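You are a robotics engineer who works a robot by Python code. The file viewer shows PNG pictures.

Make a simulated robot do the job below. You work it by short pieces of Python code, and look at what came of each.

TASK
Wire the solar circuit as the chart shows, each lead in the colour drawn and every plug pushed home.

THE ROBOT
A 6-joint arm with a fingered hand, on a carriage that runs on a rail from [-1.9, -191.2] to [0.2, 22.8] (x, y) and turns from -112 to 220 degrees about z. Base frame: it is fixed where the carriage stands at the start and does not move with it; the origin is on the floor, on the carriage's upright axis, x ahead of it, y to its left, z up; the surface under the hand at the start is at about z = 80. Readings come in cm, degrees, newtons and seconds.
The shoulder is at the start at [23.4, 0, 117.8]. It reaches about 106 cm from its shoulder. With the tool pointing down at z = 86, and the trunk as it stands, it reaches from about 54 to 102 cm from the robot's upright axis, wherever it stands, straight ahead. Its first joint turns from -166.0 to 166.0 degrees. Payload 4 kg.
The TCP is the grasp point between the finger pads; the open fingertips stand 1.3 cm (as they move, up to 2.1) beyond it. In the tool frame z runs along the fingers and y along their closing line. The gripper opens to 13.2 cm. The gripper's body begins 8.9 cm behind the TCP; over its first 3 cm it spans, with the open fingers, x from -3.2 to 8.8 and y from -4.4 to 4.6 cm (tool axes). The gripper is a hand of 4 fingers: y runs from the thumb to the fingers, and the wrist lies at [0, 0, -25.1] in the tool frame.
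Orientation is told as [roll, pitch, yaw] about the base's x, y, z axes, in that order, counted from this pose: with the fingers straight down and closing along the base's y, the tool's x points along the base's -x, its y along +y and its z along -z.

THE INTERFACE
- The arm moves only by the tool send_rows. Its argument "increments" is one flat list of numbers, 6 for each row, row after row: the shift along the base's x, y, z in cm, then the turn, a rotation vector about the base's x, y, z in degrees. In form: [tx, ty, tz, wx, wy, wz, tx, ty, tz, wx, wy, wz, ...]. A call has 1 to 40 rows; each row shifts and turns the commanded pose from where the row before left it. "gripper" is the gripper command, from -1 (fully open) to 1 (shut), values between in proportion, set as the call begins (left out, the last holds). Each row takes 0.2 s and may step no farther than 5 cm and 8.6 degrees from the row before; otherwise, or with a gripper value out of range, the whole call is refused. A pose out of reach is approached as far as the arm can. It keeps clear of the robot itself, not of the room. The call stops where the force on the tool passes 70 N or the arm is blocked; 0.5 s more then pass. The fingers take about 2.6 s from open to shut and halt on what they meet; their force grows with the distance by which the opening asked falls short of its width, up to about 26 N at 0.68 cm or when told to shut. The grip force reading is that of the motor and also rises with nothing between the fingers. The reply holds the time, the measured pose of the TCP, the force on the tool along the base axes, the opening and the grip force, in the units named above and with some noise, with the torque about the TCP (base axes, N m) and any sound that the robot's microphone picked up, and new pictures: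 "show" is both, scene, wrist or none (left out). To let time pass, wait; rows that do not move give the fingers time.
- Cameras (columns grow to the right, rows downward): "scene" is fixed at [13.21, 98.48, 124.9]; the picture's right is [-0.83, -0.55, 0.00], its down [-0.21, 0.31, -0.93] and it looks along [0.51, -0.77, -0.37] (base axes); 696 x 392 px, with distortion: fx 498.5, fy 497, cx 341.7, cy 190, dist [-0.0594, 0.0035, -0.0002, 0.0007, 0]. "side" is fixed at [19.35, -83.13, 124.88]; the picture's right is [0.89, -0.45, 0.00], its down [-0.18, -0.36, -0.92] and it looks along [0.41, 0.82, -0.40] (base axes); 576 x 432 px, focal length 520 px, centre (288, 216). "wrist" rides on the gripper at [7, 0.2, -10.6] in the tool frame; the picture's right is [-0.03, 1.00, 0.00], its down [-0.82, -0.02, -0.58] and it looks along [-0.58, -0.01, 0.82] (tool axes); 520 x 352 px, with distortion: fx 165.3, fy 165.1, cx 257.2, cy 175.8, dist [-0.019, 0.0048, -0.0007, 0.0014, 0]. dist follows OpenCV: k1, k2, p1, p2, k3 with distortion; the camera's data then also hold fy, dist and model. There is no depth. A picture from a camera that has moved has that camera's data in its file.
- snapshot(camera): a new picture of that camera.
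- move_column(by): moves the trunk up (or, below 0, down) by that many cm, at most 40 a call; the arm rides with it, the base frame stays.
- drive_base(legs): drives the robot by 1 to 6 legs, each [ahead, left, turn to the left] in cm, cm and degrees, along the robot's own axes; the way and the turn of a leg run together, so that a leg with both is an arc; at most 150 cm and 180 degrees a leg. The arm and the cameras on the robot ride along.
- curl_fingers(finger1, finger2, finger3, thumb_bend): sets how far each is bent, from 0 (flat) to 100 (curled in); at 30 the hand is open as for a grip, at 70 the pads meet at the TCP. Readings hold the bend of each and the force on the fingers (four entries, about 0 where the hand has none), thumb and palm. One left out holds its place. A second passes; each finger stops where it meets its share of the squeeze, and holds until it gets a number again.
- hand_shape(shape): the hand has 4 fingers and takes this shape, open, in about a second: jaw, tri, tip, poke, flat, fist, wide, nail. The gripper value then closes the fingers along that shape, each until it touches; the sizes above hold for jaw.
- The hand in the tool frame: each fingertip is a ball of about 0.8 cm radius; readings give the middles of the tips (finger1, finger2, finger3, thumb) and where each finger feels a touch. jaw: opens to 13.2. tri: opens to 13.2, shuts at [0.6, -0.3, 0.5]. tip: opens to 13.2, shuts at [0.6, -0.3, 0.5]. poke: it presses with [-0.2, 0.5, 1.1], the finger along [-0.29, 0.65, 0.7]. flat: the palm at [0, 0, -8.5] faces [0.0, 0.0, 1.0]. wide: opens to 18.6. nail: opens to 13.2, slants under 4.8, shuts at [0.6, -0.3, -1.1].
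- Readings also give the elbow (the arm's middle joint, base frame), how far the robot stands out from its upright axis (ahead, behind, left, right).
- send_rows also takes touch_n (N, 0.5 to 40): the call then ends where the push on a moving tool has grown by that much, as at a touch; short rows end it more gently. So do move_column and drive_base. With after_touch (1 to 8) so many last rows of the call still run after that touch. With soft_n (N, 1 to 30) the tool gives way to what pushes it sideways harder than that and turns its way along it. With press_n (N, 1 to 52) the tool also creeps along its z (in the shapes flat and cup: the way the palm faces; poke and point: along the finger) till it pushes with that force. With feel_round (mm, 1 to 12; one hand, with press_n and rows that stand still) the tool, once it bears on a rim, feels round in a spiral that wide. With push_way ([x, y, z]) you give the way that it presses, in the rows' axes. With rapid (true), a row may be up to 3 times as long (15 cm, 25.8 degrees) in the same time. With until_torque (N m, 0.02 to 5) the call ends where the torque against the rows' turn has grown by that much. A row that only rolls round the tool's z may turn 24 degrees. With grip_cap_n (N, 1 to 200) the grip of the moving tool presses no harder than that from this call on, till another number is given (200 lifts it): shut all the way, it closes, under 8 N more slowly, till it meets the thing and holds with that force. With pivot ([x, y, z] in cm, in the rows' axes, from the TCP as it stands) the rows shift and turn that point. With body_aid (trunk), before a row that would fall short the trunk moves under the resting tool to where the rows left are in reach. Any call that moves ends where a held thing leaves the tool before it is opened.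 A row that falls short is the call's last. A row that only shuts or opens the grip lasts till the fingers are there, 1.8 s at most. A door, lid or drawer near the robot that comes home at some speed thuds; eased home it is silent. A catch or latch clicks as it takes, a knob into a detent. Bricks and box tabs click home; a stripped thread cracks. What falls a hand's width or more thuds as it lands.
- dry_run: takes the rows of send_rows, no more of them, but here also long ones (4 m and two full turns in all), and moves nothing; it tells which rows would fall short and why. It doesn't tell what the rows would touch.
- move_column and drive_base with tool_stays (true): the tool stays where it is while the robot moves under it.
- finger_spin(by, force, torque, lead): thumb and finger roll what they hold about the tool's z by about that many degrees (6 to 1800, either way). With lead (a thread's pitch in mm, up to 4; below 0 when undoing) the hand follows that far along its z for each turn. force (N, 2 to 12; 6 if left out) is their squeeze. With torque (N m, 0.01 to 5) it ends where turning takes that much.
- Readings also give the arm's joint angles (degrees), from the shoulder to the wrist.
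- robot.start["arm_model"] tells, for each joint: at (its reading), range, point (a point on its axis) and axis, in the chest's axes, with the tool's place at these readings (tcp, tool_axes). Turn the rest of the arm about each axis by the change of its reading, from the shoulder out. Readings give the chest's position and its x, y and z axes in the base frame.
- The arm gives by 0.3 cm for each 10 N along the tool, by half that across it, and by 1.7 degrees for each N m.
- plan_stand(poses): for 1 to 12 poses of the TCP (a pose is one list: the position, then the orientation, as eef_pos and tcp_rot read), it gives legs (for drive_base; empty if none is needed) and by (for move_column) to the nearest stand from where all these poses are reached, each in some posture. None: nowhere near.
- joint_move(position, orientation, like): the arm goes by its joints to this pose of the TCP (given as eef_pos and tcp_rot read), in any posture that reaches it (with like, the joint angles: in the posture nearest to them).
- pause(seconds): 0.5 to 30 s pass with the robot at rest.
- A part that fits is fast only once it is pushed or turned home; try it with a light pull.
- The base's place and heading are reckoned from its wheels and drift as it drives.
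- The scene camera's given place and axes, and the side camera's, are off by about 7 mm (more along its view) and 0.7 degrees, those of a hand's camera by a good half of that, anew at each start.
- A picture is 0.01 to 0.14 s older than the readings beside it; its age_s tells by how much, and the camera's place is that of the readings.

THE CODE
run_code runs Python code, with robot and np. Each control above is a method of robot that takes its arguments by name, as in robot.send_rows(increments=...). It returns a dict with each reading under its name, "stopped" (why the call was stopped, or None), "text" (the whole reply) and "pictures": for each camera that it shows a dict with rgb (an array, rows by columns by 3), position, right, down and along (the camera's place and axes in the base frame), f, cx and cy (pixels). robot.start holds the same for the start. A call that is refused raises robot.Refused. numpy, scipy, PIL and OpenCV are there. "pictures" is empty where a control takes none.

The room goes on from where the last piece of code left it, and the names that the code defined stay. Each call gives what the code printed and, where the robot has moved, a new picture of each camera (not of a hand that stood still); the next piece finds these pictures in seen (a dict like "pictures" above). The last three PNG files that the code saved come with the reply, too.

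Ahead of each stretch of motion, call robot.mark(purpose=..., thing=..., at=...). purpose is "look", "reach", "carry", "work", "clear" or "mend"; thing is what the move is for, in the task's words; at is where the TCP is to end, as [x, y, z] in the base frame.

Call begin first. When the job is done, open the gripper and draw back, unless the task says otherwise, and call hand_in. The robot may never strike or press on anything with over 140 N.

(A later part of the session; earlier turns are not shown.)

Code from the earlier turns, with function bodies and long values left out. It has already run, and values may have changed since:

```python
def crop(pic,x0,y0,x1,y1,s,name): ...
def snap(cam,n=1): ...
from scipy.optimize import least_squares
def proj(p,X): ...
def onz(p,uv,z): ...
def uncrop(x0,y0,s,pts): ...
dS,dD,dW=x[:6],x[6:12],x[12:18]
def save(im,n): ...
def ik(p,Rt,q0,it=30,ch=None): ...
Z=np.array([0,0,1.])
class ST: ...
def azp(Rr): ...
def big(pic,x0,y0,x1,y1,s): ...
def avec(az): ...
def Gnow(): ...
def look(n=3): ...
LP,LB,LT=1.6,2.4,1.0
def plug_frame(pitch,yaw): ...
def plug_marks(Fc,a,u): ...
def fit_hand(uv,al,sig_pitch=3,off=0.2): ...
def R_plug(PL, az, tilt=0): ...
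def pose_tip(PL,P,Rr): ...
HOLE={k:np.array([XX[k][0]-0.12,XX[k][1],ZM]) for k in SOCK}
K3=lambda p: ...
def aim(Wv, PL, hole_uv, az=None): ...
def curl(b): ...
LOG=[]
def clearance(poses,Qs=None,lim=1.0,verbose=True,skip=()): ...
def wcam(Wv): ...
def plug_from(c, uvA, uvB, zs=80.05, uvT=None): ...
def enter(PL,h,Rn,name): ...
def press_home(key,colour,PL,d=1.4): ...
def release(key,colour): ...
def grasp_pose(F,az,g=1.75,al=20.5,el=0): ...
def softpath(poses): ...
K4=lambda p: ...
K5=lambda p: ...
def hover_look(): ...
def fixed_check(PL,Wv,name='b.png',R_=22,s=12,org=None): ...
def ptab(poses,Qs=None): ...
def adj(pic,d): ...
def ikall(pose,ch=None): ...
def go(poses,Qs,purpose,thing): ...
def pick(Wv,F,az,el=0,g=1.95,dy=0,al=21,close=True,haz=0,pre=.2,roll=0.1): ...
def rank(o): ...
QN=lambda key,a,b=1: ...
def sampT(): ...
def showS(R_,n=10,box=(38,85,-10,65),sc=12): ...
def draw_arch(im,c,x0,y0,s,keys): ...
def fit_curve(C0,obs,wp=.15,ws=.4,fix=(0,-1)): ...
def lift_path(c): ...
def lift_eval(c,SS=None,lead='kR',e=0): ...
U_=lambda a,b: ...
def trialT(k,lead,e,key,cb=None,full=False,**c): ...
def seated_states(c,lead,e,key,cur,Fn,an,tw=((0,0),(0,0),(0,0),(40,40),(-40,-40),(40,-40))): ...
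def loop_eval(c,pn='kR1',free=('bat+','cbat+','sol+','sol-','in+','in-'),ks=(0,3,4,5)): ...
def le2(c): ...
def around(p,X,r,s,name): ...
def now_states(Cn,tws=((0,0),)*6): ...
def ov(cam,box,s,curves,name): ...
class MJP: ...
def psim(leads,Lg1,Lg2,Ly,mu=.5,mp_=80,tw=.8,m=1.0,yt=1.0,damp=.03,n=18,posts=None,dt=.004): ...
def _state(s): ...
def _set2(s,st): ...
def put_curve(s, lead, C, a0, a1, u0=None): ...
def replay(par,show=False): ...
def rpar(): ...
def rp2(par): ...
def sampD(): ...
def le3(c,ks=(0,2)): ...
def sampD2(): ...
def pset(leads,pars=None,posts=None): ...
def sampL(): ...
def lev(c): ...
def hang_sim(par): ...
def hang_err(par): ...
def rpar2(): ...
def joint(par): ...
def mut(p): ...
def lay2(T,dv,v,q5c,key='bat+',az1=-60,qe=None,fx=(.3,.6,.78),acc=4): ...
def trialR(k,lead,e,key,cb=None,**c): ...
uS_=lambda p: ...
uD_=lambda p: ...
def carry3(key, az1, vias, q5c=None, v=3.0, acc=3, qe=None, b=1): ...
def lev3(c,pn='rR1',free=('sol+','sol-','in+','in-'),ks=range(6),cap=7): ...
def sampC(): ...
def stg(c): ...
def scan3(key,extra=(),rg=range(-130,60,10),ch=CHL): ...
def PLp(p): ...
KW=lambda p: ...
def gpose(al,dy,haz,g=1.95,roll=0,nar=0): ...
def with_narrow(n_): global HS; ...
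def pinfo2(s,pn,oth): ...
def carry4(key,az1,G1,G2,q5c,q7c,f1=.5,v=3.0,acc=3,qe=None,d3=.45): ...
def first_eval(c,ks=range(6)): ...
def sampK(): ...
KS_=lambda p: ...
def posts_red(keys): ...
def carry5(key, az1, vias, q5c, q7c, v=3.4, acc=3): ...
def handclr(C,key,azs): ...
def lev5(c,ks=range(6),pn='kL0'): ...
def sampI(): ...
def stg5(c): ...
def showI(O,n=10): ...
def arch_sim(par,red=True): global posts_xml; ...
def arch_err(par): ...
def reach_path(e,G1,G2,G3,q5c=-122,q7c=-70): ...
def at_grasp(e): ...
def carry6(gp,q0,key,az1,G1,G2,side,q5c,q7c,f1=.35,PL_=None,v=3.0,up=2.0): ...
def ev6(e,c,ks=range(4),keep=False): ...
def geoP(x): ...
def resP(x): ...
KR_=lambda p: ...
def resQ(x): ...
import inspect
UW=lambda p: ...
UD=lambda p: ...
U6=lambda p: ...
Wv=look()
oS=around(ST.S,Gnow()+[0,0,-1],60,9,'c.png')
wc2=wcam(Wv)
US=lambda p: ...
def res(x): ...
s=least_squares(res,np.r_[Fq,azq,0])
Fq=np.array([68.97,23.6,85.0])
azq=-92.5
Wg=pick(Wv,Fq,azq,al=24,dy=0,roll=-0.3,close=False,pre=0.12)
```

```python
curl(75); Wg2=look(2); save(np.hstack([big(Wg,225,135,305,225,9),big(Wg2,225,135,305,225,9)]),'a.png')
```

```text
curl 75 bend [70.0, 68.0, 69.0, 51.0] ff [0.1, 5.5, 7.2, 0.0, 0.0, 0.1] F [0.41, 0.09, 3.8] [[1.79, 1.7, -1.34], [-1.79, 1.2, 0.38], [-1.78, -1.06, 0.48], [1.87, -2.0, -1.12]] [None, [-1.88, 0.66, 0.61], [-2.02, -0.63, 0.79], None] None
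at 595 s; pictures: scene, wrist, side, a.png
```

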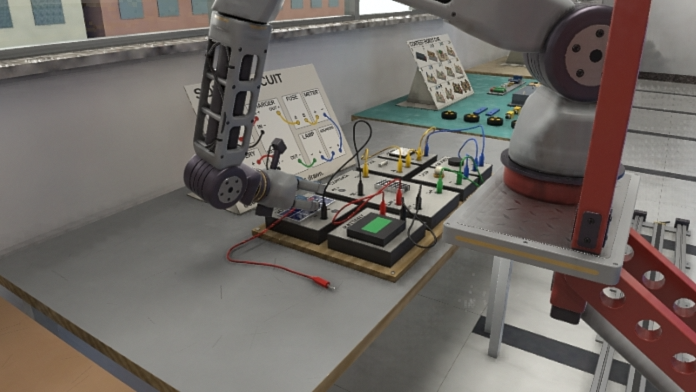

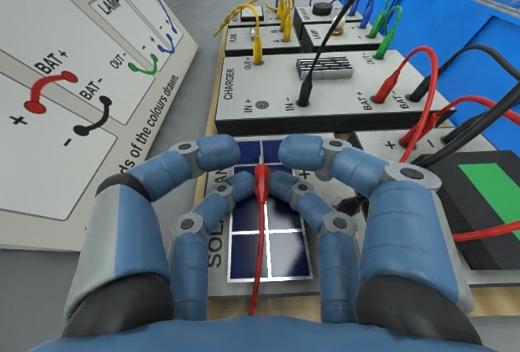

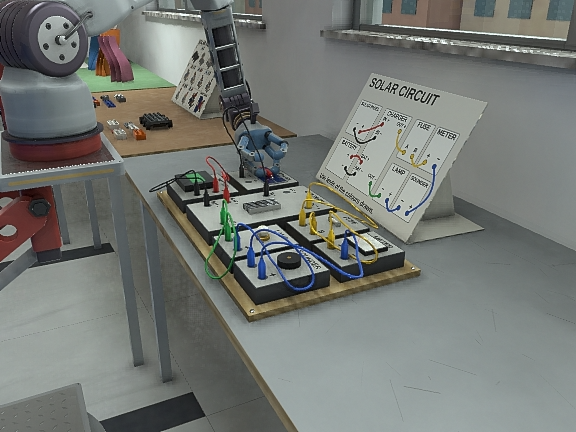

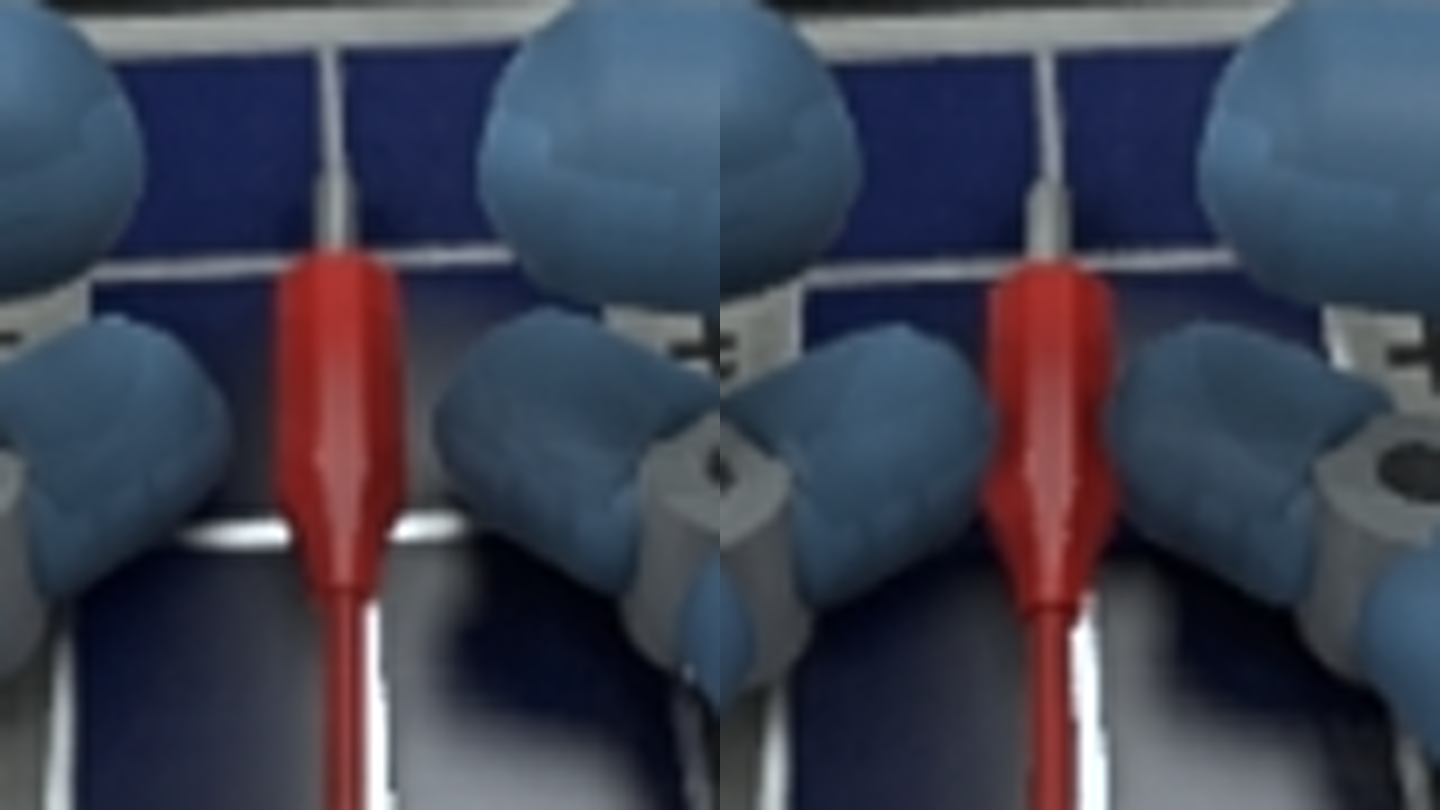

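```python
PLg=fit_hand(K5([[1049,178],[1050,262],[np.nan,np.nan],[1050,612]]),24)
pit=np.degrees(np.arctan2(PLg['a'][0],PLg['a'][2])); yaw=np.degrees(np.arcsin(PLg['a'][1]))
a,u=plug_frame(pit+3,yaw); Gm=np.array([-1.8,0,0.4]); g=(PLg['F']-Gm)@PLg['a']
Fh=Gm+g*a-0.2*u; Fh[1]=PLg['F'][1]; PL=dict(F=Fh,a=a,u=u,tip=Fh+LP*a); print(PL)
gp=(ST.cp.copy(),ST.cR.copy()); q_now=ik(*gp,ST.q,ch=ST.chest)[0]
ps,Qs=carry6(gp,q_now,'sol+',az1=-62,G1=[70.0,26,89.5],G2=[70.6,25.6,91.3],side=[4.2,0,2.2],q5c=-122,q7c=-80,PL_=PL,f1=.45)
ptab(ps,Qs); clearance(ps,Qs,lim=1.5); softpath(ps)
print('tip z',[round(float((p+R_@PL['tip'])[2]),1) for p,R_ in ps])
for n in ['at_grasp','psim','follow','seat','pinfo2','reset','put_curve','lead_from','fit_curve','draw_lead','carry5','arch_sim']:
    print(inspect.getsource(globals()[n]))
```

```text
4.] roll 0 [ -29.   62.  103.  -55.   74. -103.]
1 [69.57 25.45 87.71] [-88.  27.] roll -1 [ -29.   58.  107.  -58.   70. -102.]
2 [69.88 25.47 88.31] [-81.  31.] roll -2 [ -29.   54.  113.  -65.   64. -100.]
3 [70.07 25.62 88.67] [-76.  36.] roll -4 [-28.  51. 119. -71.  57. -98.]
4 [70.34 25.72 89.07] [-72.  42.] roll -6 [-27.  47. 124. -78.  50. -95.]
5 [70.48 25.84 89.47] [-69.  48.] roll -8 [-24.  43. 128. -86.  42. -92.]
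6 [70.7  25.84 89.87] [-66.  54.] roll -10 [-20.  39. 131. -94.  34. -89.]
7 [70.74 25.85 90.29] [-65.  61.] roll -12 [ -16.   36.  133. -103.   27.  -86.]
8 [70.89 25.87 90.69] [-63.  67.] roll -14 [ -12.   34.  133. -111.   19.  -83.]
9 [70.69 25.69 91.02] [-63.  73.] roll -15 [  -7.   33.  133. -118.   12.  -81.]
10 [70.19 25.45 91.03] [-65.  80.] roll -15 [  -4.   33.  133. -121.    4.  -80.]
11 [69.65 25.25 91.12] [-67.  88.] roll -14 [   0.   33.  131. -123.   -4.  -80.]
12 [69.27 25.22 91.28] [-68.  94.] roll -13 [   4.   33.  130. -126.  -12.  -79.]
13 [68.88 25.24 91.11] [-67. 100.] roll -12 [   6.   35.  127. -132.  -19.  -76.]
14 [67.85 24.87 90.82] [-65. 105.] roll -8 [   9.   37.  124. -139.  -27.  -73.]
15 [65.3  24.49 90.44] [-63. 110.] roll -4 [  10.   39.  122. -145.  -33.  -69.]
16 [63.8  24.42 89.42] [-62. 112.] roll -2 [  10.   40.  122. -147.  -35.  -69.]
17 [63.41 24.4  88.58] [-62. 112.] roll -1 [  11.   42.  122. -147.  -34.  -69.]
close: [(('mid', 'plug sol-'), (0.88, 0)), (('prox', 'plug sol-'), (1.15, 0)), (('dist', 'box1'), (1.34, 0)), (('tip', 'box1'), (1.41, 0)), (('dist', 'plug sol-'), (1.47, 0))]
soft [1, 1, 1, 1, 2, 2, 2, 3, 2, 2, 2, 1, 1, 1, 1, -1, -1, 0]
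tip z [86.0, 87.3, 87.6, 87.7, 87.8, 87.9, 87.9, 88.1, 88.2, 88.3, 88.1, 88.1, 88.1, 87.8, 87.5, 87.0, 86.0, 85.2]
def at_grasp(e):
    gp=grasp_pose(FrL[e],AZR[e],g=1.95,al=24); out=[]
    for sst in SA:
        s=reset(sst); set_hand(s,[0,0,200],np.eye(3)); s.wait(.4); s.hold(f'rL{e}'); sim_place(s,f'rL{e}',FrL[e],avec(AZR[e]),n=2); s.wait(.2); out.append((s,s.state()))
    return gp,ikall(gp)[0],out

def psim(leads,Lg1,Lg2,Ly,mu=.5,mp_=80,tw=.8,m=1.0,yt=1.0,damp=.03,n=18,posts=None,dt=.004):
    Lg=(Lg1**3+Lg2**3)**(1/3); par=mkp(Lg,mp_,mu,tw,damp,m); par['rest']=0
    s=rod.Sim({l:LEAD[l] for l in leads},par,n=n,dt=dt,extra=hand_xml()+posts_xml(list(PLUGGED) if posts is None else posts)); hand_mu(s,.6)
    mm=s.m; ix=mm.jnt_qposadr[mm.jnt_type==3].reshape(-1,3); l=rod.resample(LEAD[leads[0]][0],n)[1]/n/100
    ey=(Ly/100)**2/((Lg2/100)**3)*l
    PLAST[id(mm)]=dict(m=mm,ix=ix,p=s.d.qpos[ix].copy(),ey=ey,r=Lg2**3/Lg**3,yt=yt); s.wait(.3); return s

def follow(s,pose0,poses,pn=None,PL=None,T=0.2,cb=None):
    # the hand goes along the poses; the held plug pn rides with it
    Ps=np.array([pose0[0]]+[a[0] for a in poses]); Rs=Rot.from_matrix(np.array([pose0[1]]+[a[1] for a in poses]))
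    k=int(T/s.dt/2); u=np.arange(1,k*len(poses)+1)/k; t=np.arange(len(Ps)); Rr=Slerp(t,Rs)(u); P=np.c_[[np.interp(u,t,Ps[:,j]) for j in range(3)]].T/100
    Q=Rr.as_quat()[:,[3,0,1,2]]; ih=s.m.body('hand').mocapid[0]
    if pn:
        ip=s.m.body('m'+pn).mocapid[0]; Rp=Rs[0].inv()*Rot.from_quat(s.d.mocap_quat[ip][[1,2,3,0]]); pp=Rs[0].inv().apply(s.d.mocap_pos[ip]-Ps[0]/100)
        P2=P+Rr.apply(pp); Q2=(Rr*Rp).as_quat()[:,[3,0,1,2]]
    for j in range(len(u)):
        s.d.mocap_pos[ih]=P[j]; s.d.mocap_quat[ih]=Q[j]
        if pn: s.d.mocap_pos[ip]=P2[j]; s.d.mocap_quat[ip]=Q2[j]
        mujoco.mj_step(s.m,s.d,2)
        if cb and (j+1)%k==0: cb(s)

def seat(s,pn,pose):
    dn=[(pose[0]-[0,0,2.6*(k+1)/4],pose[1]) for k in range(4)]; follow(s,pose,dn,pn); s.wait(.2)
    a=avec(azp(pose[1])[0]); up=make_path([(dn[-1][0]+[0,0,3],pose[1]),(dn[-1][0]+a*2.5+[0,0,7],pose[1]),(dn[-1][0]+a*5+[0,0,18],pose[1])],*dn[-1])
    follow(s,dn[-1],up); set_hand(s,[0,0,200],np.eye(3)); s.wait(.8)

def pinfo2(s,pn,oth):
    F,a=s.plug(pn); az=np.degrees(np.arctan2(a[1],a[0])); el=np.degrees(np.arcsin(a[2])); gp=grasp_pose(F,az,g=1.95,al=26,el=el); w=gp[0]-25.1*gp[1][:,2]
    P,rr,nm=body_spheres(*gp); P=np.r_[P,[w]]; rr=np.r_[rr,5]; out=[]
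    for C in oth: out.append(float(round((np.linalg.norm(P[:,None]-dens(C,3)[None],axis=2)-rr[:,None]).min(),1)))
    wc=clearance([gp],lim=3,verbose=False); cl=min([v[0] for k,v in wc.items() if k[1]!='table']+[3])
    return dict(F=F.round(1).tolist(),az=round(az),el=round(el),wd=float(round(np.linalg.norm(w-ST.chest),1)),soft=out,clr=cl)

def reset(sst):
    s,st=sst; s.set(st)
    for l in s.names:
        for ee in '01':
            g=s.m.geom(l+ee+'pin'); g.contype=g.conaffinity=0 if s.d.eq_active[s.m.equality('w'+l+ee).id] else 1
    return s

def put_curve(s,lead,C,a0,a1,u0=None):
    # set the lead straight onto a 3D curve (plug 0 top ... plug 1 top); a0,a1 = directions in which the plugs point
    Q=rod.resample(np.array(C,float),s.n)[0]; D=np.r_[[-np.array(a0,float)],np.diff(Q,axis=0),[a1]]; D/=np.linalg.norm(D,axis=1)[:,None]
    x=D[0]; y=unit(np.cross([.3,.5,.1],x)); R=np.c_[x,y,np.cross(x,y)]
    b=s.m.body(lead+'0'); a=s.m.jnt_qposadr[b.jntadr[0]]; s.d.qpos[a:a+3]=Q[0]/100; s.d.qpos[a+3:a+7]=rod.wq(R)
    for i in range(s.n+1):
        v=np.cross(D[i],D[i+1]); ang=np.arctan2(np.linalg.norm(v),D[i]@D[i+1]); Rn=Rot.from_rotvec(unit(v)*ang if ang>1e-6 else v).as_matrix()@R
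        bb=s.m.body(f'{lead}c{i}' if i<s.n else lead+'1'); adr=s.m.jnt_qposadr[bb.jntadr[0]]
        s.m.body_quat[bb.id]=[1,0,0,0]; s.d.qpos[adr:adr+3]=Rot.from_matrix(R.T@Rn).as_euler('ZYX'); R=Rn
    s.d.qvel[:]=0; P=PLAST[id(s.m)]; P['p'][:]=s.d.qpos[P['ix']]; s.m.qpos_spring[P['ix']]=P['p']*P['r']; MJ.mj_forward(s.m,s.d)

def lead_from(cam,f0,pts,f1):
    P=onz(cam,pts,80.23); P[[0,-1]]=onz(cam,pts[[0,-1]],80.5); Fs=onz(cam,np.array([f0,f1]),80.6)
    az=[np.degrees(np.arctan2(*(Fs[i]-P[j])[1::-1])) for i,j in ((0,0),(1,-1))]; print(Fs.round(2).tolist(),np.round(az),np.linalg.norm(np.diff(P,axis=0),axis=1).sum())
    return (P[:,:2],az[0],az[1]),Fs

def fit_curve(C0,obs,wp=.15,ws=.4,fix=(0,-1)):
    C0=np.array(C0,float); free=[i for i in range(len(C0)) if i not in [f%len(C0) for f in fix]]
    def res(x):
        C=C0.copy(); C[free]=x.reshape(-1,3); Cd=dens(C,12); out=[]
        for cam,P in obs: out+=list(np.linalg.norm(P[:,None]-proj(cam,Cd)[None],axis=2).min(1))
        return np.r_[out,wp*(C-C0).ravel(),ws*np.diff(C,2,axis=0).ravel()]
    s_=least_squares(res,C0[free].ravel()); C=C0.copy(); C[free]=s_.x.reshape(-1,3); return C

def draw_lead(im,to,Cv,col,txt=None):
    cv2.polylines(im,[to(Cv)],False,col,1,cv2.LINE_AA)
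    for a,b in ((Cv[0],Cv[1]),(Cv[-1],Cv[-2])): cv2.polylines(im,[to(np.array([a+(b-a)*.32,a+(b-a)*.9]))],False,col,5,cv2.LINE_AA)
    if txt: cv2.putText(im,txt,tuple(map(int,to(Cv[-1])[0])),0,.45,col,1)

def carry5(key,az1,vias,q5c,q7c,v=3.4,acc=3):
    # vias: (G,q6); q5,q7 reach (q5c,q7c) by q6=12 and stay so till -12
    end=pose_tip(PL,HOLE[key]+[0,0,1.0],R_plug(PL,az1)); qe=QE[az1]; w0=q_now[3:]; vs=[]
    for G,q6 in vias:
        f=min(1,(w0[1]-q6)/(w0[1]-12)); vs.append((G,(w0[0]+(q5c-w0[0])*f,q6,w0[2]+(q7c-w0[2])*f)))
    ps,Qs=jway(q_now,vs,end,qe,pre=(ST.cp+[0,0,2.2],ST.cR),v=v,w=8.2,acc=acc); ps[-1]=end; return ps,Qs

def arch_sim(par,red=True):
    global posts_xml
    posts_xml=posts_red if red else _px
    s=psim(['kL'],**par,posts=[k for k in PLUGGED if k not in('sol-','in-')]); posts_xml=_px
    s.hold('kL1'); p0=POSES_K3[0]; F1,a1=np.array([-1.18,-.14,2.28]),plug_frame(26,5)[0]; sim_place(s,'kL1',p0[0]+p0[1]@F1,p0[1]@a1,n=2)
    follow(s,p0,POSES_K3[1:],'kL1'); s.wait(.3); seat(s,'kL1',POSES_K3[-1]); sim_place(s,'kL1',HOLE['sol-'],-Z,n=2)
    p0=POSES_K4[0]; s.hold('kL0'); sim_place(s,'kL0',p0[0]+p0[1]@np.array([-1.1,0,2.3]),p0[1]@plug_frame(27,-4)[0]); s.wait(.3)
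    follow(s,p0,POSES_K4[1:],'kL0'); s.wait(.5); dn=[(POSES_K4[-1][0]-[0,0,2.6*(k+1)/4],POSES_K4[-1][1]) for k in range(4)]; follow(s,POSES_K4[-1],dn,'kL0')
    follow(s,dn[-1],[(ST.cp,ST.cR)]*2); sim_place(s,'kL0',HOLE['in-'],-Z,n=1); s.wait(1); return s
at 595 s; pictures: none, as the robot has not moved
```

```python
r=go(ps,Qs,'carry','red plug to SOLAR PANEL +')
POSES_R1=[gp]+ps
Wh=hover_look(); print(Gnow(),azp(ST.R))
oD=around(ST.D,HOLE['sol+']+[0,0,8],70,7.5,'b.png'); oS=around(ST.S,HOLE['sol+']+[0,4,5],90,6,'c.png')
```

```text
dry: every row is in reach
fingertips at the last pose, as now bent (base frame): [[63.7, 19.9, 88.8], [62.4, 23.7, 88.6], [64.4, 24.8, 88.5], [67.1, 21.7, 88.6]]
t 598.8 stop None pos [64.3, 22.59, 88.32] rot [-0.5, -22.3, 118.3] F [0.2, -0.3, 0.3] w 2.34 g 3.9 ff [0.1, 4.1, 4.0, 0.0, 0.0, 0.1] q [10.8, 41.8, 0.0, 122.1, -147.7, -34.5, -68.3]
   err [ 0.01 -0.17 -0.03] [-0.34  0.37  0.11]
[63.42 24.23 88.54] (np.float64(-61.88973220259846), np.float64(112.30142162657597))
at 599 s; pictures: scene, wrist, side, a.png, b.png, c.png
```

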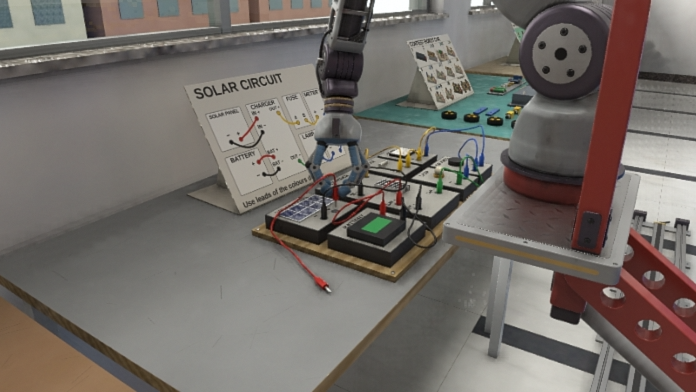

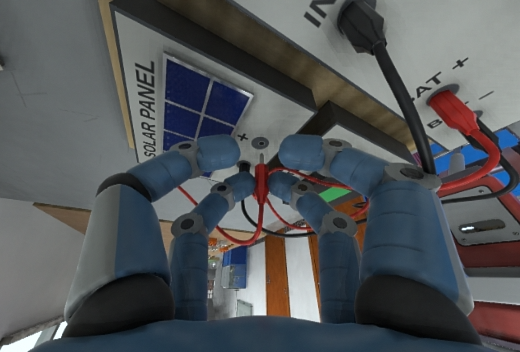

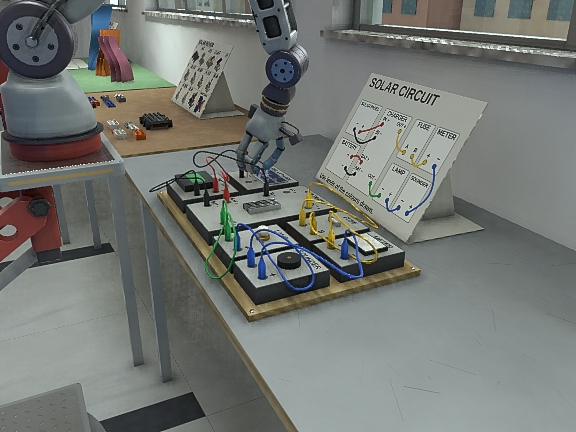

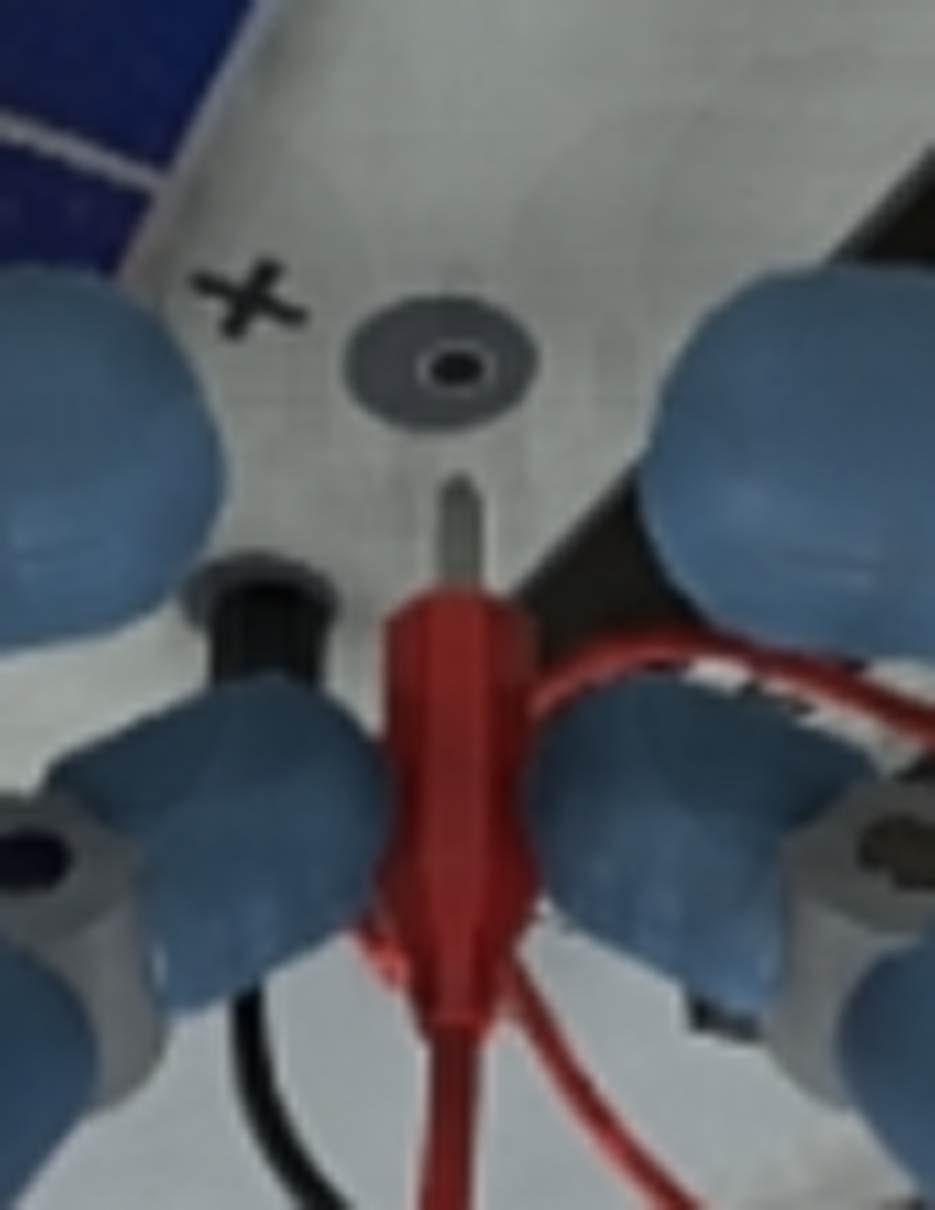

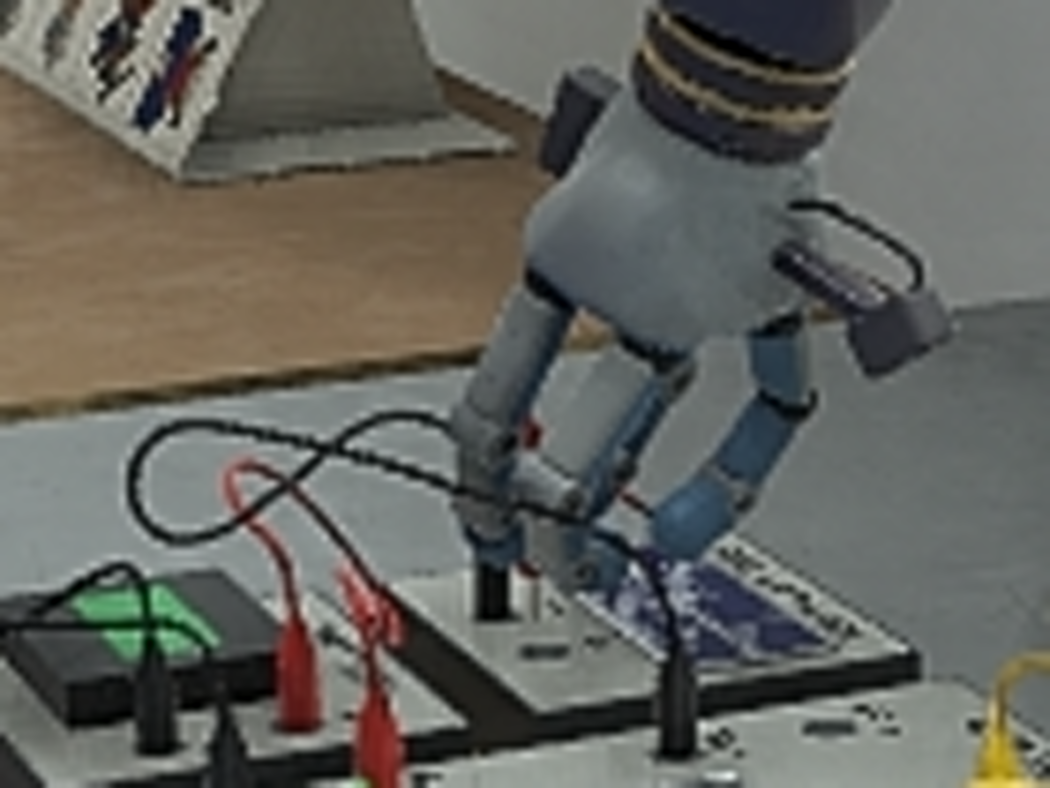

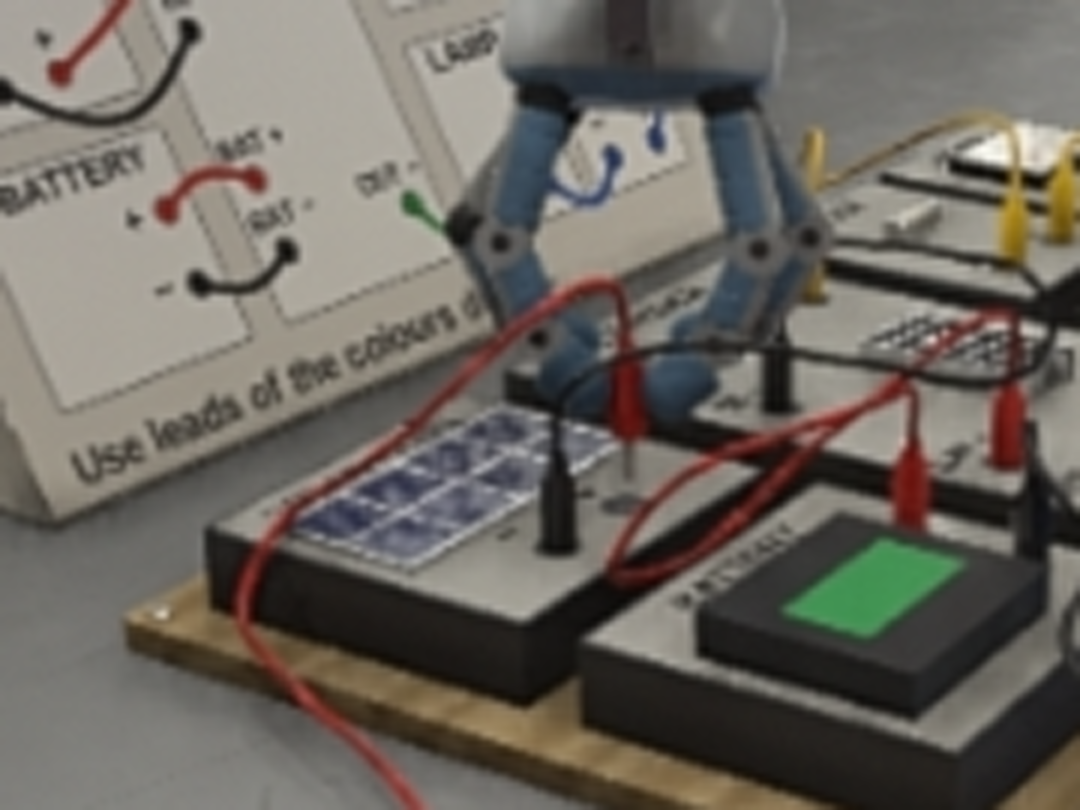

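```python
PL=fit_hand(K3([[460,474],[460,590],[np.nan,np.nan],[455,1035]]),26); fixed_check(PL,Wh)
h,Rn=aim(Wh,PL,K3([[456,368]])); print(azp(Rn))
clearance([pose_tip(PL,h-[0,0,1.3],Rn)],lim=1.5)
```

```text
F [-1.23  0.02  2.18] pitch 23.5 yaw 1.5 g 1.86 tip [-0.6   0.07  3.65] res [ 0.27 -1.02 -0.31  1.17  0.11 -0.5  -0.2  -0.84]
hole [63.44 24.33 84.19] tip [63.34 24.45 85.2 ] d [ 0.1  -0.12 -1.02] axis [-0.01 -0.03 -1.  ] zoff -0.01
(np.float64(-62.03106290384602), np.float64(113.63670361224227))
close: [(('idle', 'box1'), (1.24, 0)), (('tip', 'box1'), (1.29, 0)), (('dist', 'box1'), (1.31, 0))]
at 599 s; pictures: b.png
```

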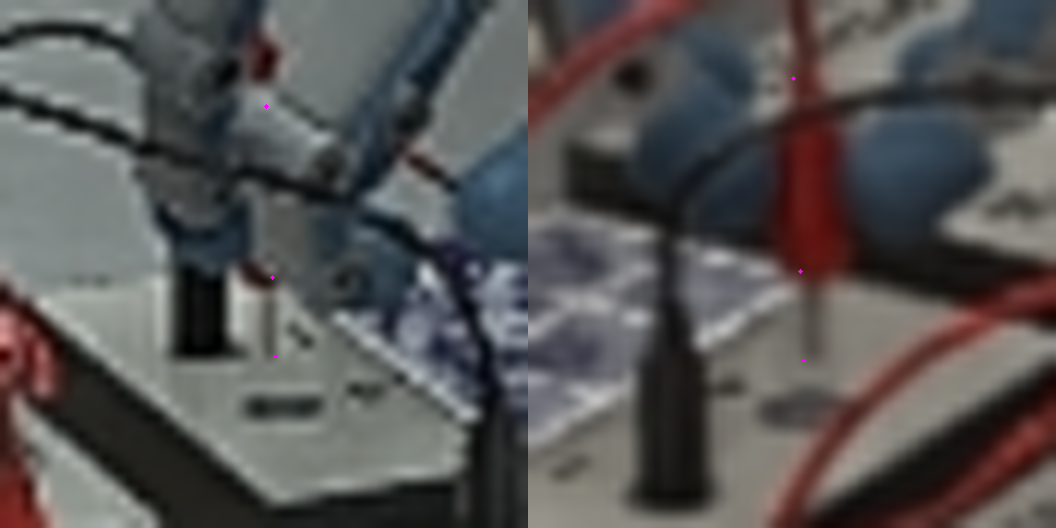

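```python
ok=enter(PL,h,Rn,'red plug into SOLAR PANEL +'); print(ok)
if ok:
    heard,r=press_home('SOLAR PANEL +','red',PL,d=1.45); print('HEARD',heard)
else:
    crop(look(),220,110,305,220,11,'a.png')
```

```text
t 600.7 stop None pos [64.4, 22.44, 86.77] rot [-2.0, -23.3, 118.7] F [0.5, -1.0, 1.9] w 2.34 g 4.7 ff [0.1, 4.8, 4.4, 0.0, 0.1, 0.0] q [11.9, 44.1, 0.0, 121.5, -144.2, -33.8, -73.2]
   err [ 0.04 -0.12  0.03] [-0.36  0.01 -0.07]
depth 0.53
t 601.8 stop None pos [64.38, 22.37, 86.06] rot [-2.0, -23.6, 118.6] F [-2.1, 1.4, 4.9] w 2.35 g 5.6 ff [0.0, 5.7, 4.9, 0.1, 0.0, 0.0] q [12.0, 45.1, 0.0, 121.2, -143.6, -33.4, -74.1]
   err [ 0.02 -0.19  0.07] [-0.1   0.16 -0.17]
   mean [-1.09, 0.64, 5.44] tip [63.47 24.16 82.96] [None, [-1.83, 0.63, 0.4], [-1.83, -0.59, 0.38], None] [[-1.79, 1.2, 0.38], [-1.82, -1.12, 0.34]] [] []
depth 1.23 [0.0, 5.7, 4.9, 0.1, 0.0, 0.0]
True
curl 64.5 bend [70.0, 63.0, 64.0, 52.0] ff [0.0, 0.0, 0.0, 0.1, 0.0, 0.1] F [-0.37, 0.32, 1.81] [[1.79, 1.7, -1.34], [-1.84, 1.9, 0.47], [-1.75, -1.92, 0.5], [1.87, -2.0, -1.12]] None None
t 603.6 stop None pos [64.35, 22.55, 87.74] rot [0.3, -21.9, 117.7] F [-1.1, -0.2, -0.1] w 2.34 g 0.1 ff [0.1, 0.0, 0.0, 0.0, 0.0, 0.1] q [10.4, 42.6, 0.0, 121.5, -148.7, -34.0, -66.8]
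   err [ 0.03 -0.18  0.11] [-0.22  0.2  -0.16]
curl 71 bend [70.0, 69.0, 69.0, 97.0] ff [0.1, 8.8, 7.8, 0.0, 0.1, 0.0] F [-0.76, -0.29, 1.09] [[1.79, 1.7, -1.34], [-1.8, 0.96, 0.64], [-1.78, -0.95, 0.59], [1.87, -2.0, -1.12]] [None, [-1.84, 0.49, 0.71], [-1.76, -0.51, 0.82], None] None
   HEARD snap
t 606.4 stop None pos [64.27, 22.46, 86.59] rot [0.3, -22.3, 117.8] F [-1.4, 0.4, 15.7] w 2.28 g 11.7 ff [0.1, 12.8, 10.2, 0.0, 0.0, 0.0] q [10.7, 44.3, 0.0, 120.8, -147.8, -33.7, -68.0]
   err [-0.05 -0.27  0.41] [ 0.14  0.39 -0.06]
   mean [-2.01, -0.15, 14.93] tip [63.29 24.13 83.44] [None, [-1.82, 0.66, 0.7], [-1.79, -0.44, 0.73], None] [[-1.77, 1.16, 0.5], [-1.76, -0.86, 0.49]] ['heard'] []
HEARD ['snap']
at 606 s; pictures: scene, wrist, side, a.png
```

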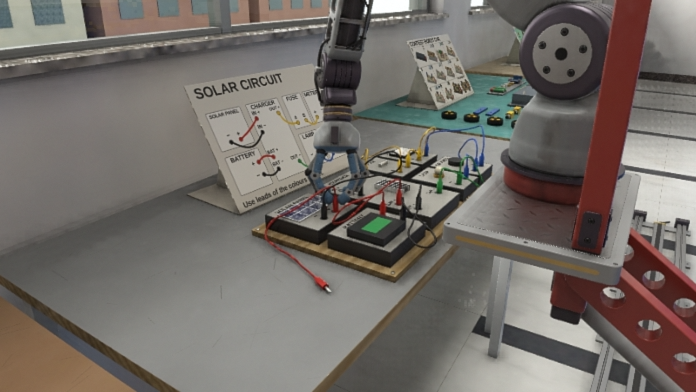

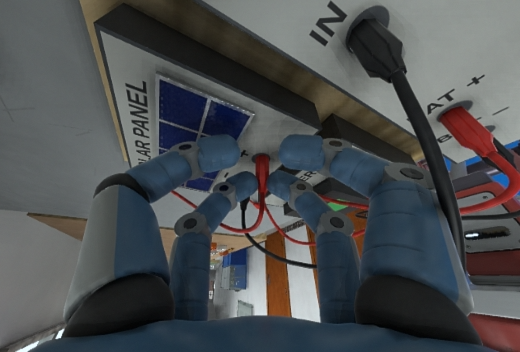

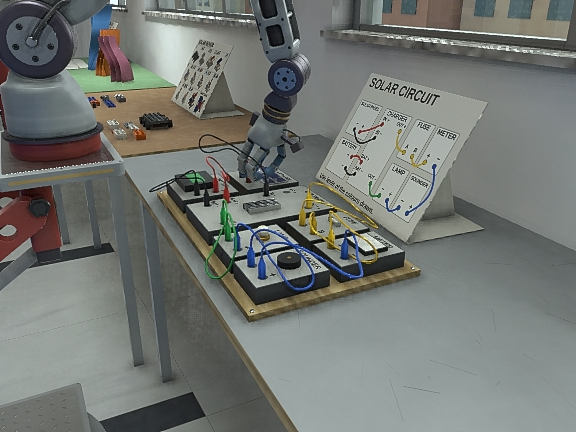

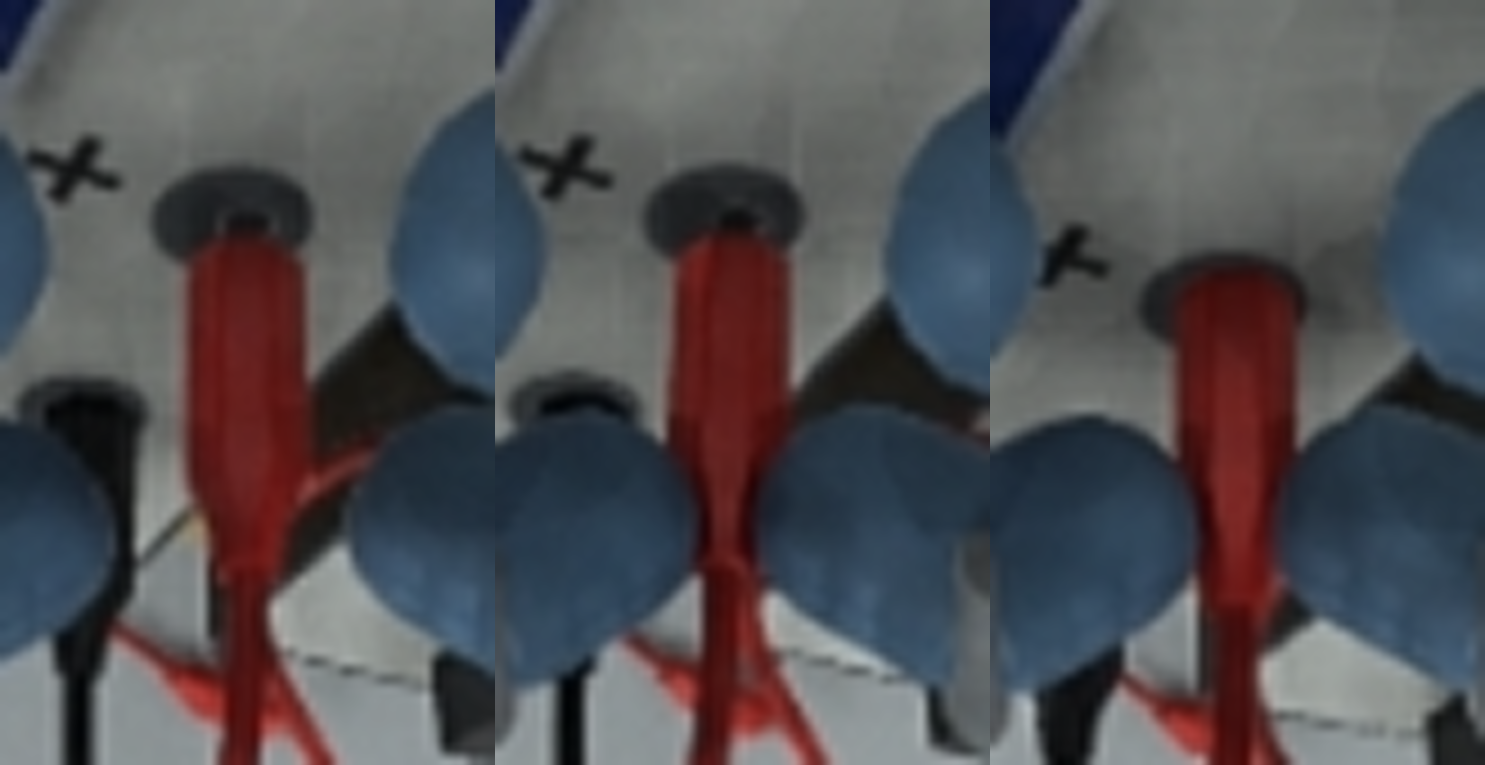

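```python
Wv=release('sol+','red')
ST.D=adj(snap('side',4),dD); ST.S=adj(snap('scene',4),dS)
crop(ST.S,240,150,440,310,5.5,'b.png'); crop(ST.D,140,100,320,220,6,'c.png')
```

```text
t 607.3 stop None pos [64.28, 22.59, 87.06] rot [0.4, -22.0, 117.7] F [-1.0, -1.0, 0.2] w 2.28 g 4.0 ff [0.0, 4.6, 3.0, 0.0, 0.0, 0.1] q [10.4, 43.2, 0.0, 121.5, -148.3, -33.5, -67.3]
   err [-0.04 -0.14 -0.22] [-0.17  0.33 -0.12]
curl 64 bend [70.0, 64.0, 64.0, 52.0] ff [0.0, 0.0, 0.0, 0.0, 0.0, 0.0] F [-0.58, -0.26, -0.28] [[1.79, 1.7, -1.34], [-1.85, 1.88, 0.48], [-1.81, -1.76, 0.48], [1.87, -2.0, -1.12]] None None
at 608 s; pictures: scene, wrist, side, a.png, b.png, c.png
```

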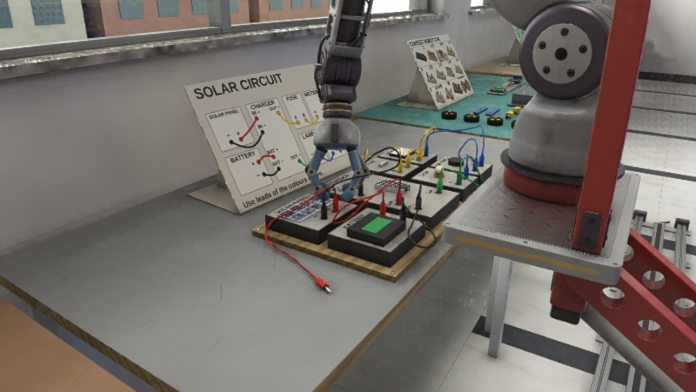

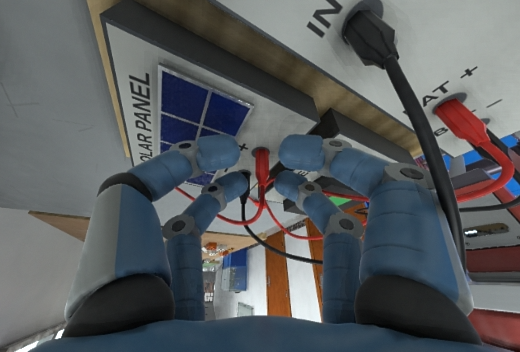

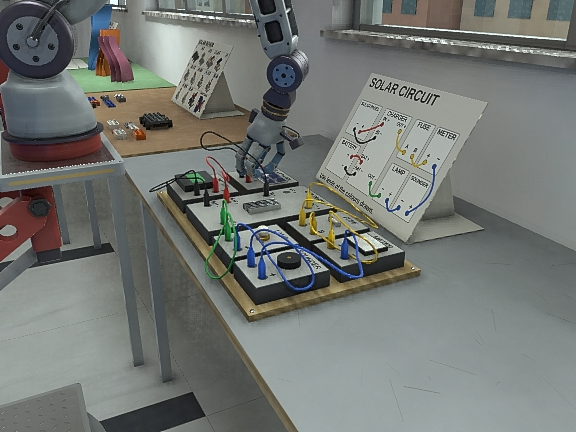

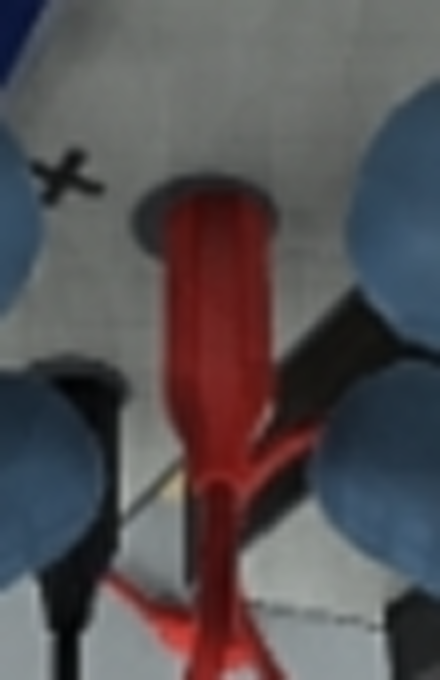

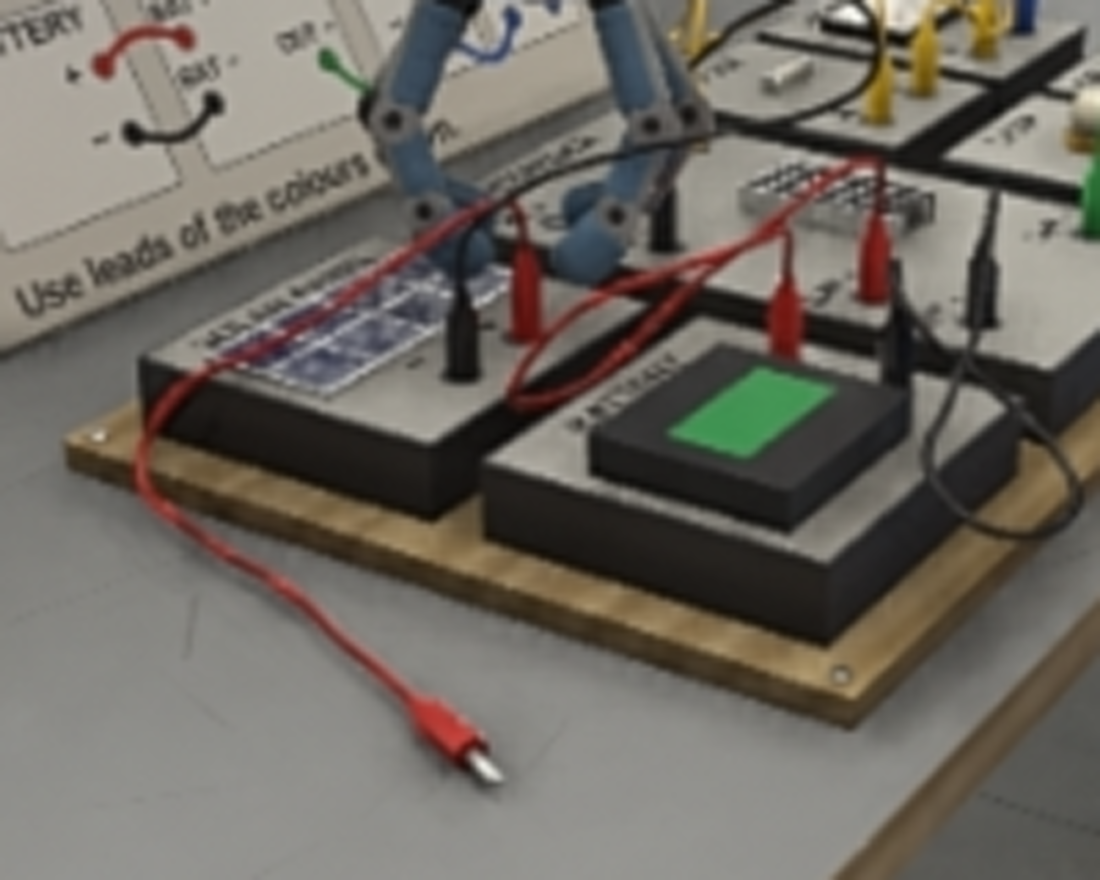

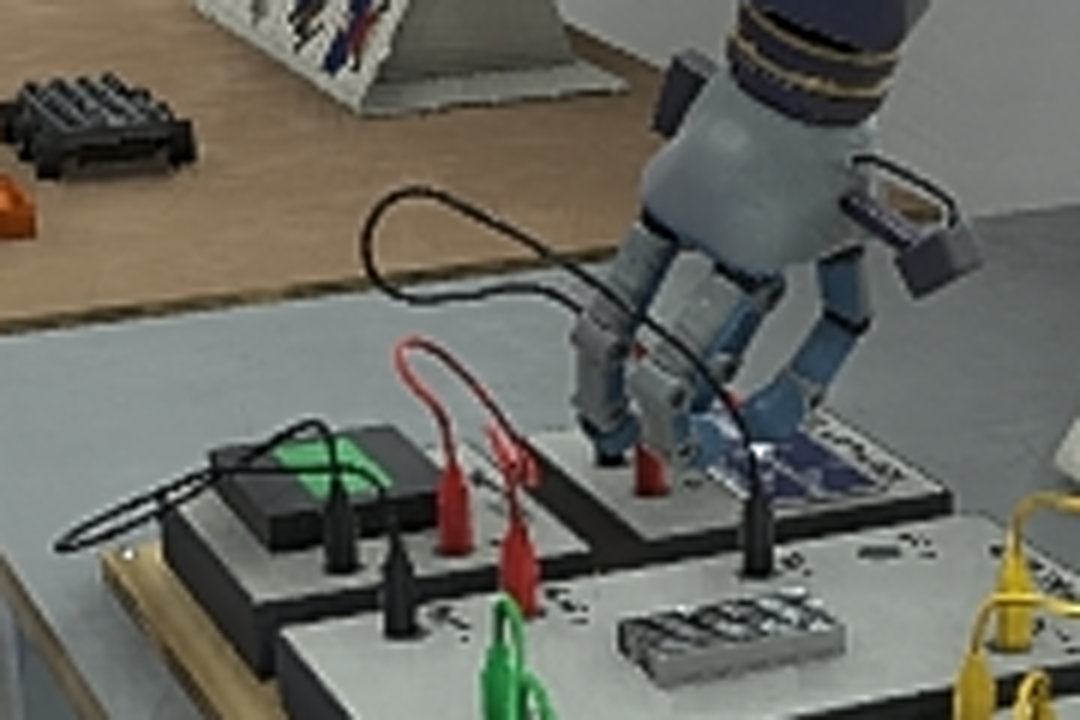

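```python
US=lambda p: uncrop(240,150,5.5,p)
Pp=onz(ST.S,US([[500,778],[470,752],[415,703]]),80.6); print(Pp)
d=Pp[0]-Pp[2]; azr=np.degrees(np.arctan2(d[1],d[0])); print(azr,np.linalg.norm(d))
Fr=Pp[1].copy()
Cr=onz(ST.S,US([[415,703],[340,645],[290,595],[230,558],[165,512]]),80.25); print(Cr.round(1))
gpr=grasp_pose(Fr,azr,g=1.95,al=24); print([q.round(0) for q in ikall(gpr)]); clearance([gpr],lim=3)
w=gpr[0]-25.1*gpr[1][:,2]; print(w,np.linalg.norm(w-ST.chest))
print(ST.q)
for az in (-45,-60,-75,-90,-105,-120,180,150,120,90,60,30,0,-20):
    pose=pose_tip(PL,HOLE['in+']-[0,0,1.3],R_plug(PL,az)); qs=ikall(pose)
    wv=clearance([pose],lim=3,verbose=False); o=sorted([(v[0],k) for k,v in wv.items() if not k[1].startswith('box') ])[:2]
    print(az,[q.round(0).tolist() for q in qs] if qs else None,o)
```

```text
[[51.21 43.62 80.6 ]
 [52.71 42.97 80.6 ]
 [55.64 41.65 80.6 ]]
155.971374012223 4.851049122353473
[[56.  41.2 80.2]
 [60.  39.7 80.2]
 [63.3 38.  80.2]
 [66.5 37.1 80.2]
 [70.5 35.8 80.2]]
[array([-11.,  69.,  99.,  33.,  76., -83.]), array([ -11.,   69.,   99., -147.,  -76.,   97.])]
close: [(('dist', 'table'), (-0.05, 0)), (('tip', 'table'), (0.02, 0)), (('mid', 'table'), (0.69, 0)), (('palm', 'box1'), (0.84, 0)), (('prox', 'box0'), (0.97, 0)), (('mid', 'box0'), (1.07, 0)), (('prox', 'box1'), (1.54, 0)), (('prox', 'table'), (1.77, 0))]
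[75.18 32.95 92.88] 58.02819796766425
[  10.4   43.2  121.4 -148.3  -33.6  -67.2]
-45 [[18.0, 51.0, 103.0, 16.0, 47.0, 104.0], [18.0, 51.0, 103.0, -164.0, -47.0, -76.0]] [(2.0, ('idle', 'plug out+')), (2.41, ('dist', 'plug in-'))]
-60 [[20.0, 50.0, 107.0, 23.0, 44.0, 110.0], [20.0, 50.0, 107.0, -157.0, -44.0, -70.0]] [(1.8, ('dist', 'plug in-')), (2.08, ('mid', 'plug in-'))]
-75 [[22.0, 48.0, 111.0, 32.0, 39.0, 114.0], [22.0, 48.0, 111.0, -148.0, -39.0, -66.0]] [(1.03, ('dist', 'plug in-')), (1.27, ('mid', 'plug in-'))]
-90 [[24.0, 47.0, 116.0, 43.0, 33.0, 116.0], [24.0, 47.0, 116.0, -137.0, -33.0, -64.0]] [(0.46, ('dist', 'plug in-')), (0.63, ('mid', 'plug in-'))]
-105 [[25.0, 45.0, 122.0, 57.0, 28.0, 115.0], [25.0, 45.0, 122.0, -123.0, -28.0, -65.0]] [(0.36, ('dist', 'plug in-')), (0.42, ('mid', 'plug in-'))]
-120 [[25.0, 44.0, 127.0, 77.0, 24.0, 110.0], [25.0, 44.0, 127.0, -103.0, -24.0, -70.0]] [(0.09, ('idle', 'plug in-')), (0.72, ('mid', 'plug in-'))]
180 [[12.0, 41.0, 141.0, 172.0, 26.0, 85.0], [12.0, 41.0, 141.0, -8.0, -26.0, -95.0]] [(0.35, ('idle', 'plug in-'))]
150 [[2.0, 41.0, 139.0, -149.0, 24.0, 87.0], [2.0, 41.0, 139.0, 31.0, -24.0, -93.0]] [(-1.42, ('idle', 'plug in-')), (1.98, ('mid', 'plug in-'))]
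120 [[-4.0, 43.0, 132.0, -99.0, 22.0, 72.0], [-4.0, 43.0, 132.0, 81.0, -22.0, -108.0]] [(0.62, ('idle', 'plug in-')), (0.68, ('dist', 'plug in-'))]
90 [[-5.0, 45.0, 121.0, -55.0, 29.0, 57.0], [-5.0, 45.0, 121.0, 125.0, -29.0, -123.0]] [(0.76, ('dist', 'plug in-')), (1.0, ('mid', 'plug in-'))]
60 [[-3.0, 48.0, 111.0, -31.0, 39.0, 59.0], [-3.0, 48.0, 111.0, 149.0, -39.0, -121.0]] [(2.09, ('dist', 'plug in-')), (2.45, ('tip', 'plug in-'))]
30 [[2.0, 51.0, 103.0, -15.0, 48.0, 70.0], [2.0, 51.0, 103.0, 165.0, -48.0, -110.0]] []
0 [[8.0, 52.0, 99.0, -3.0, 52.0, 83.0], [8.0, 52.0, 99.0, 177.0, -52.0, -97.0]] []
-20 [[13.0, 52.0, 99.0, 6.0, 51.0, 93.0], [13.0, 52.0, 99.0, -174.0, -51.0, -87.0]] []
at 608 s; pictures: none, as the robot has not moved
```

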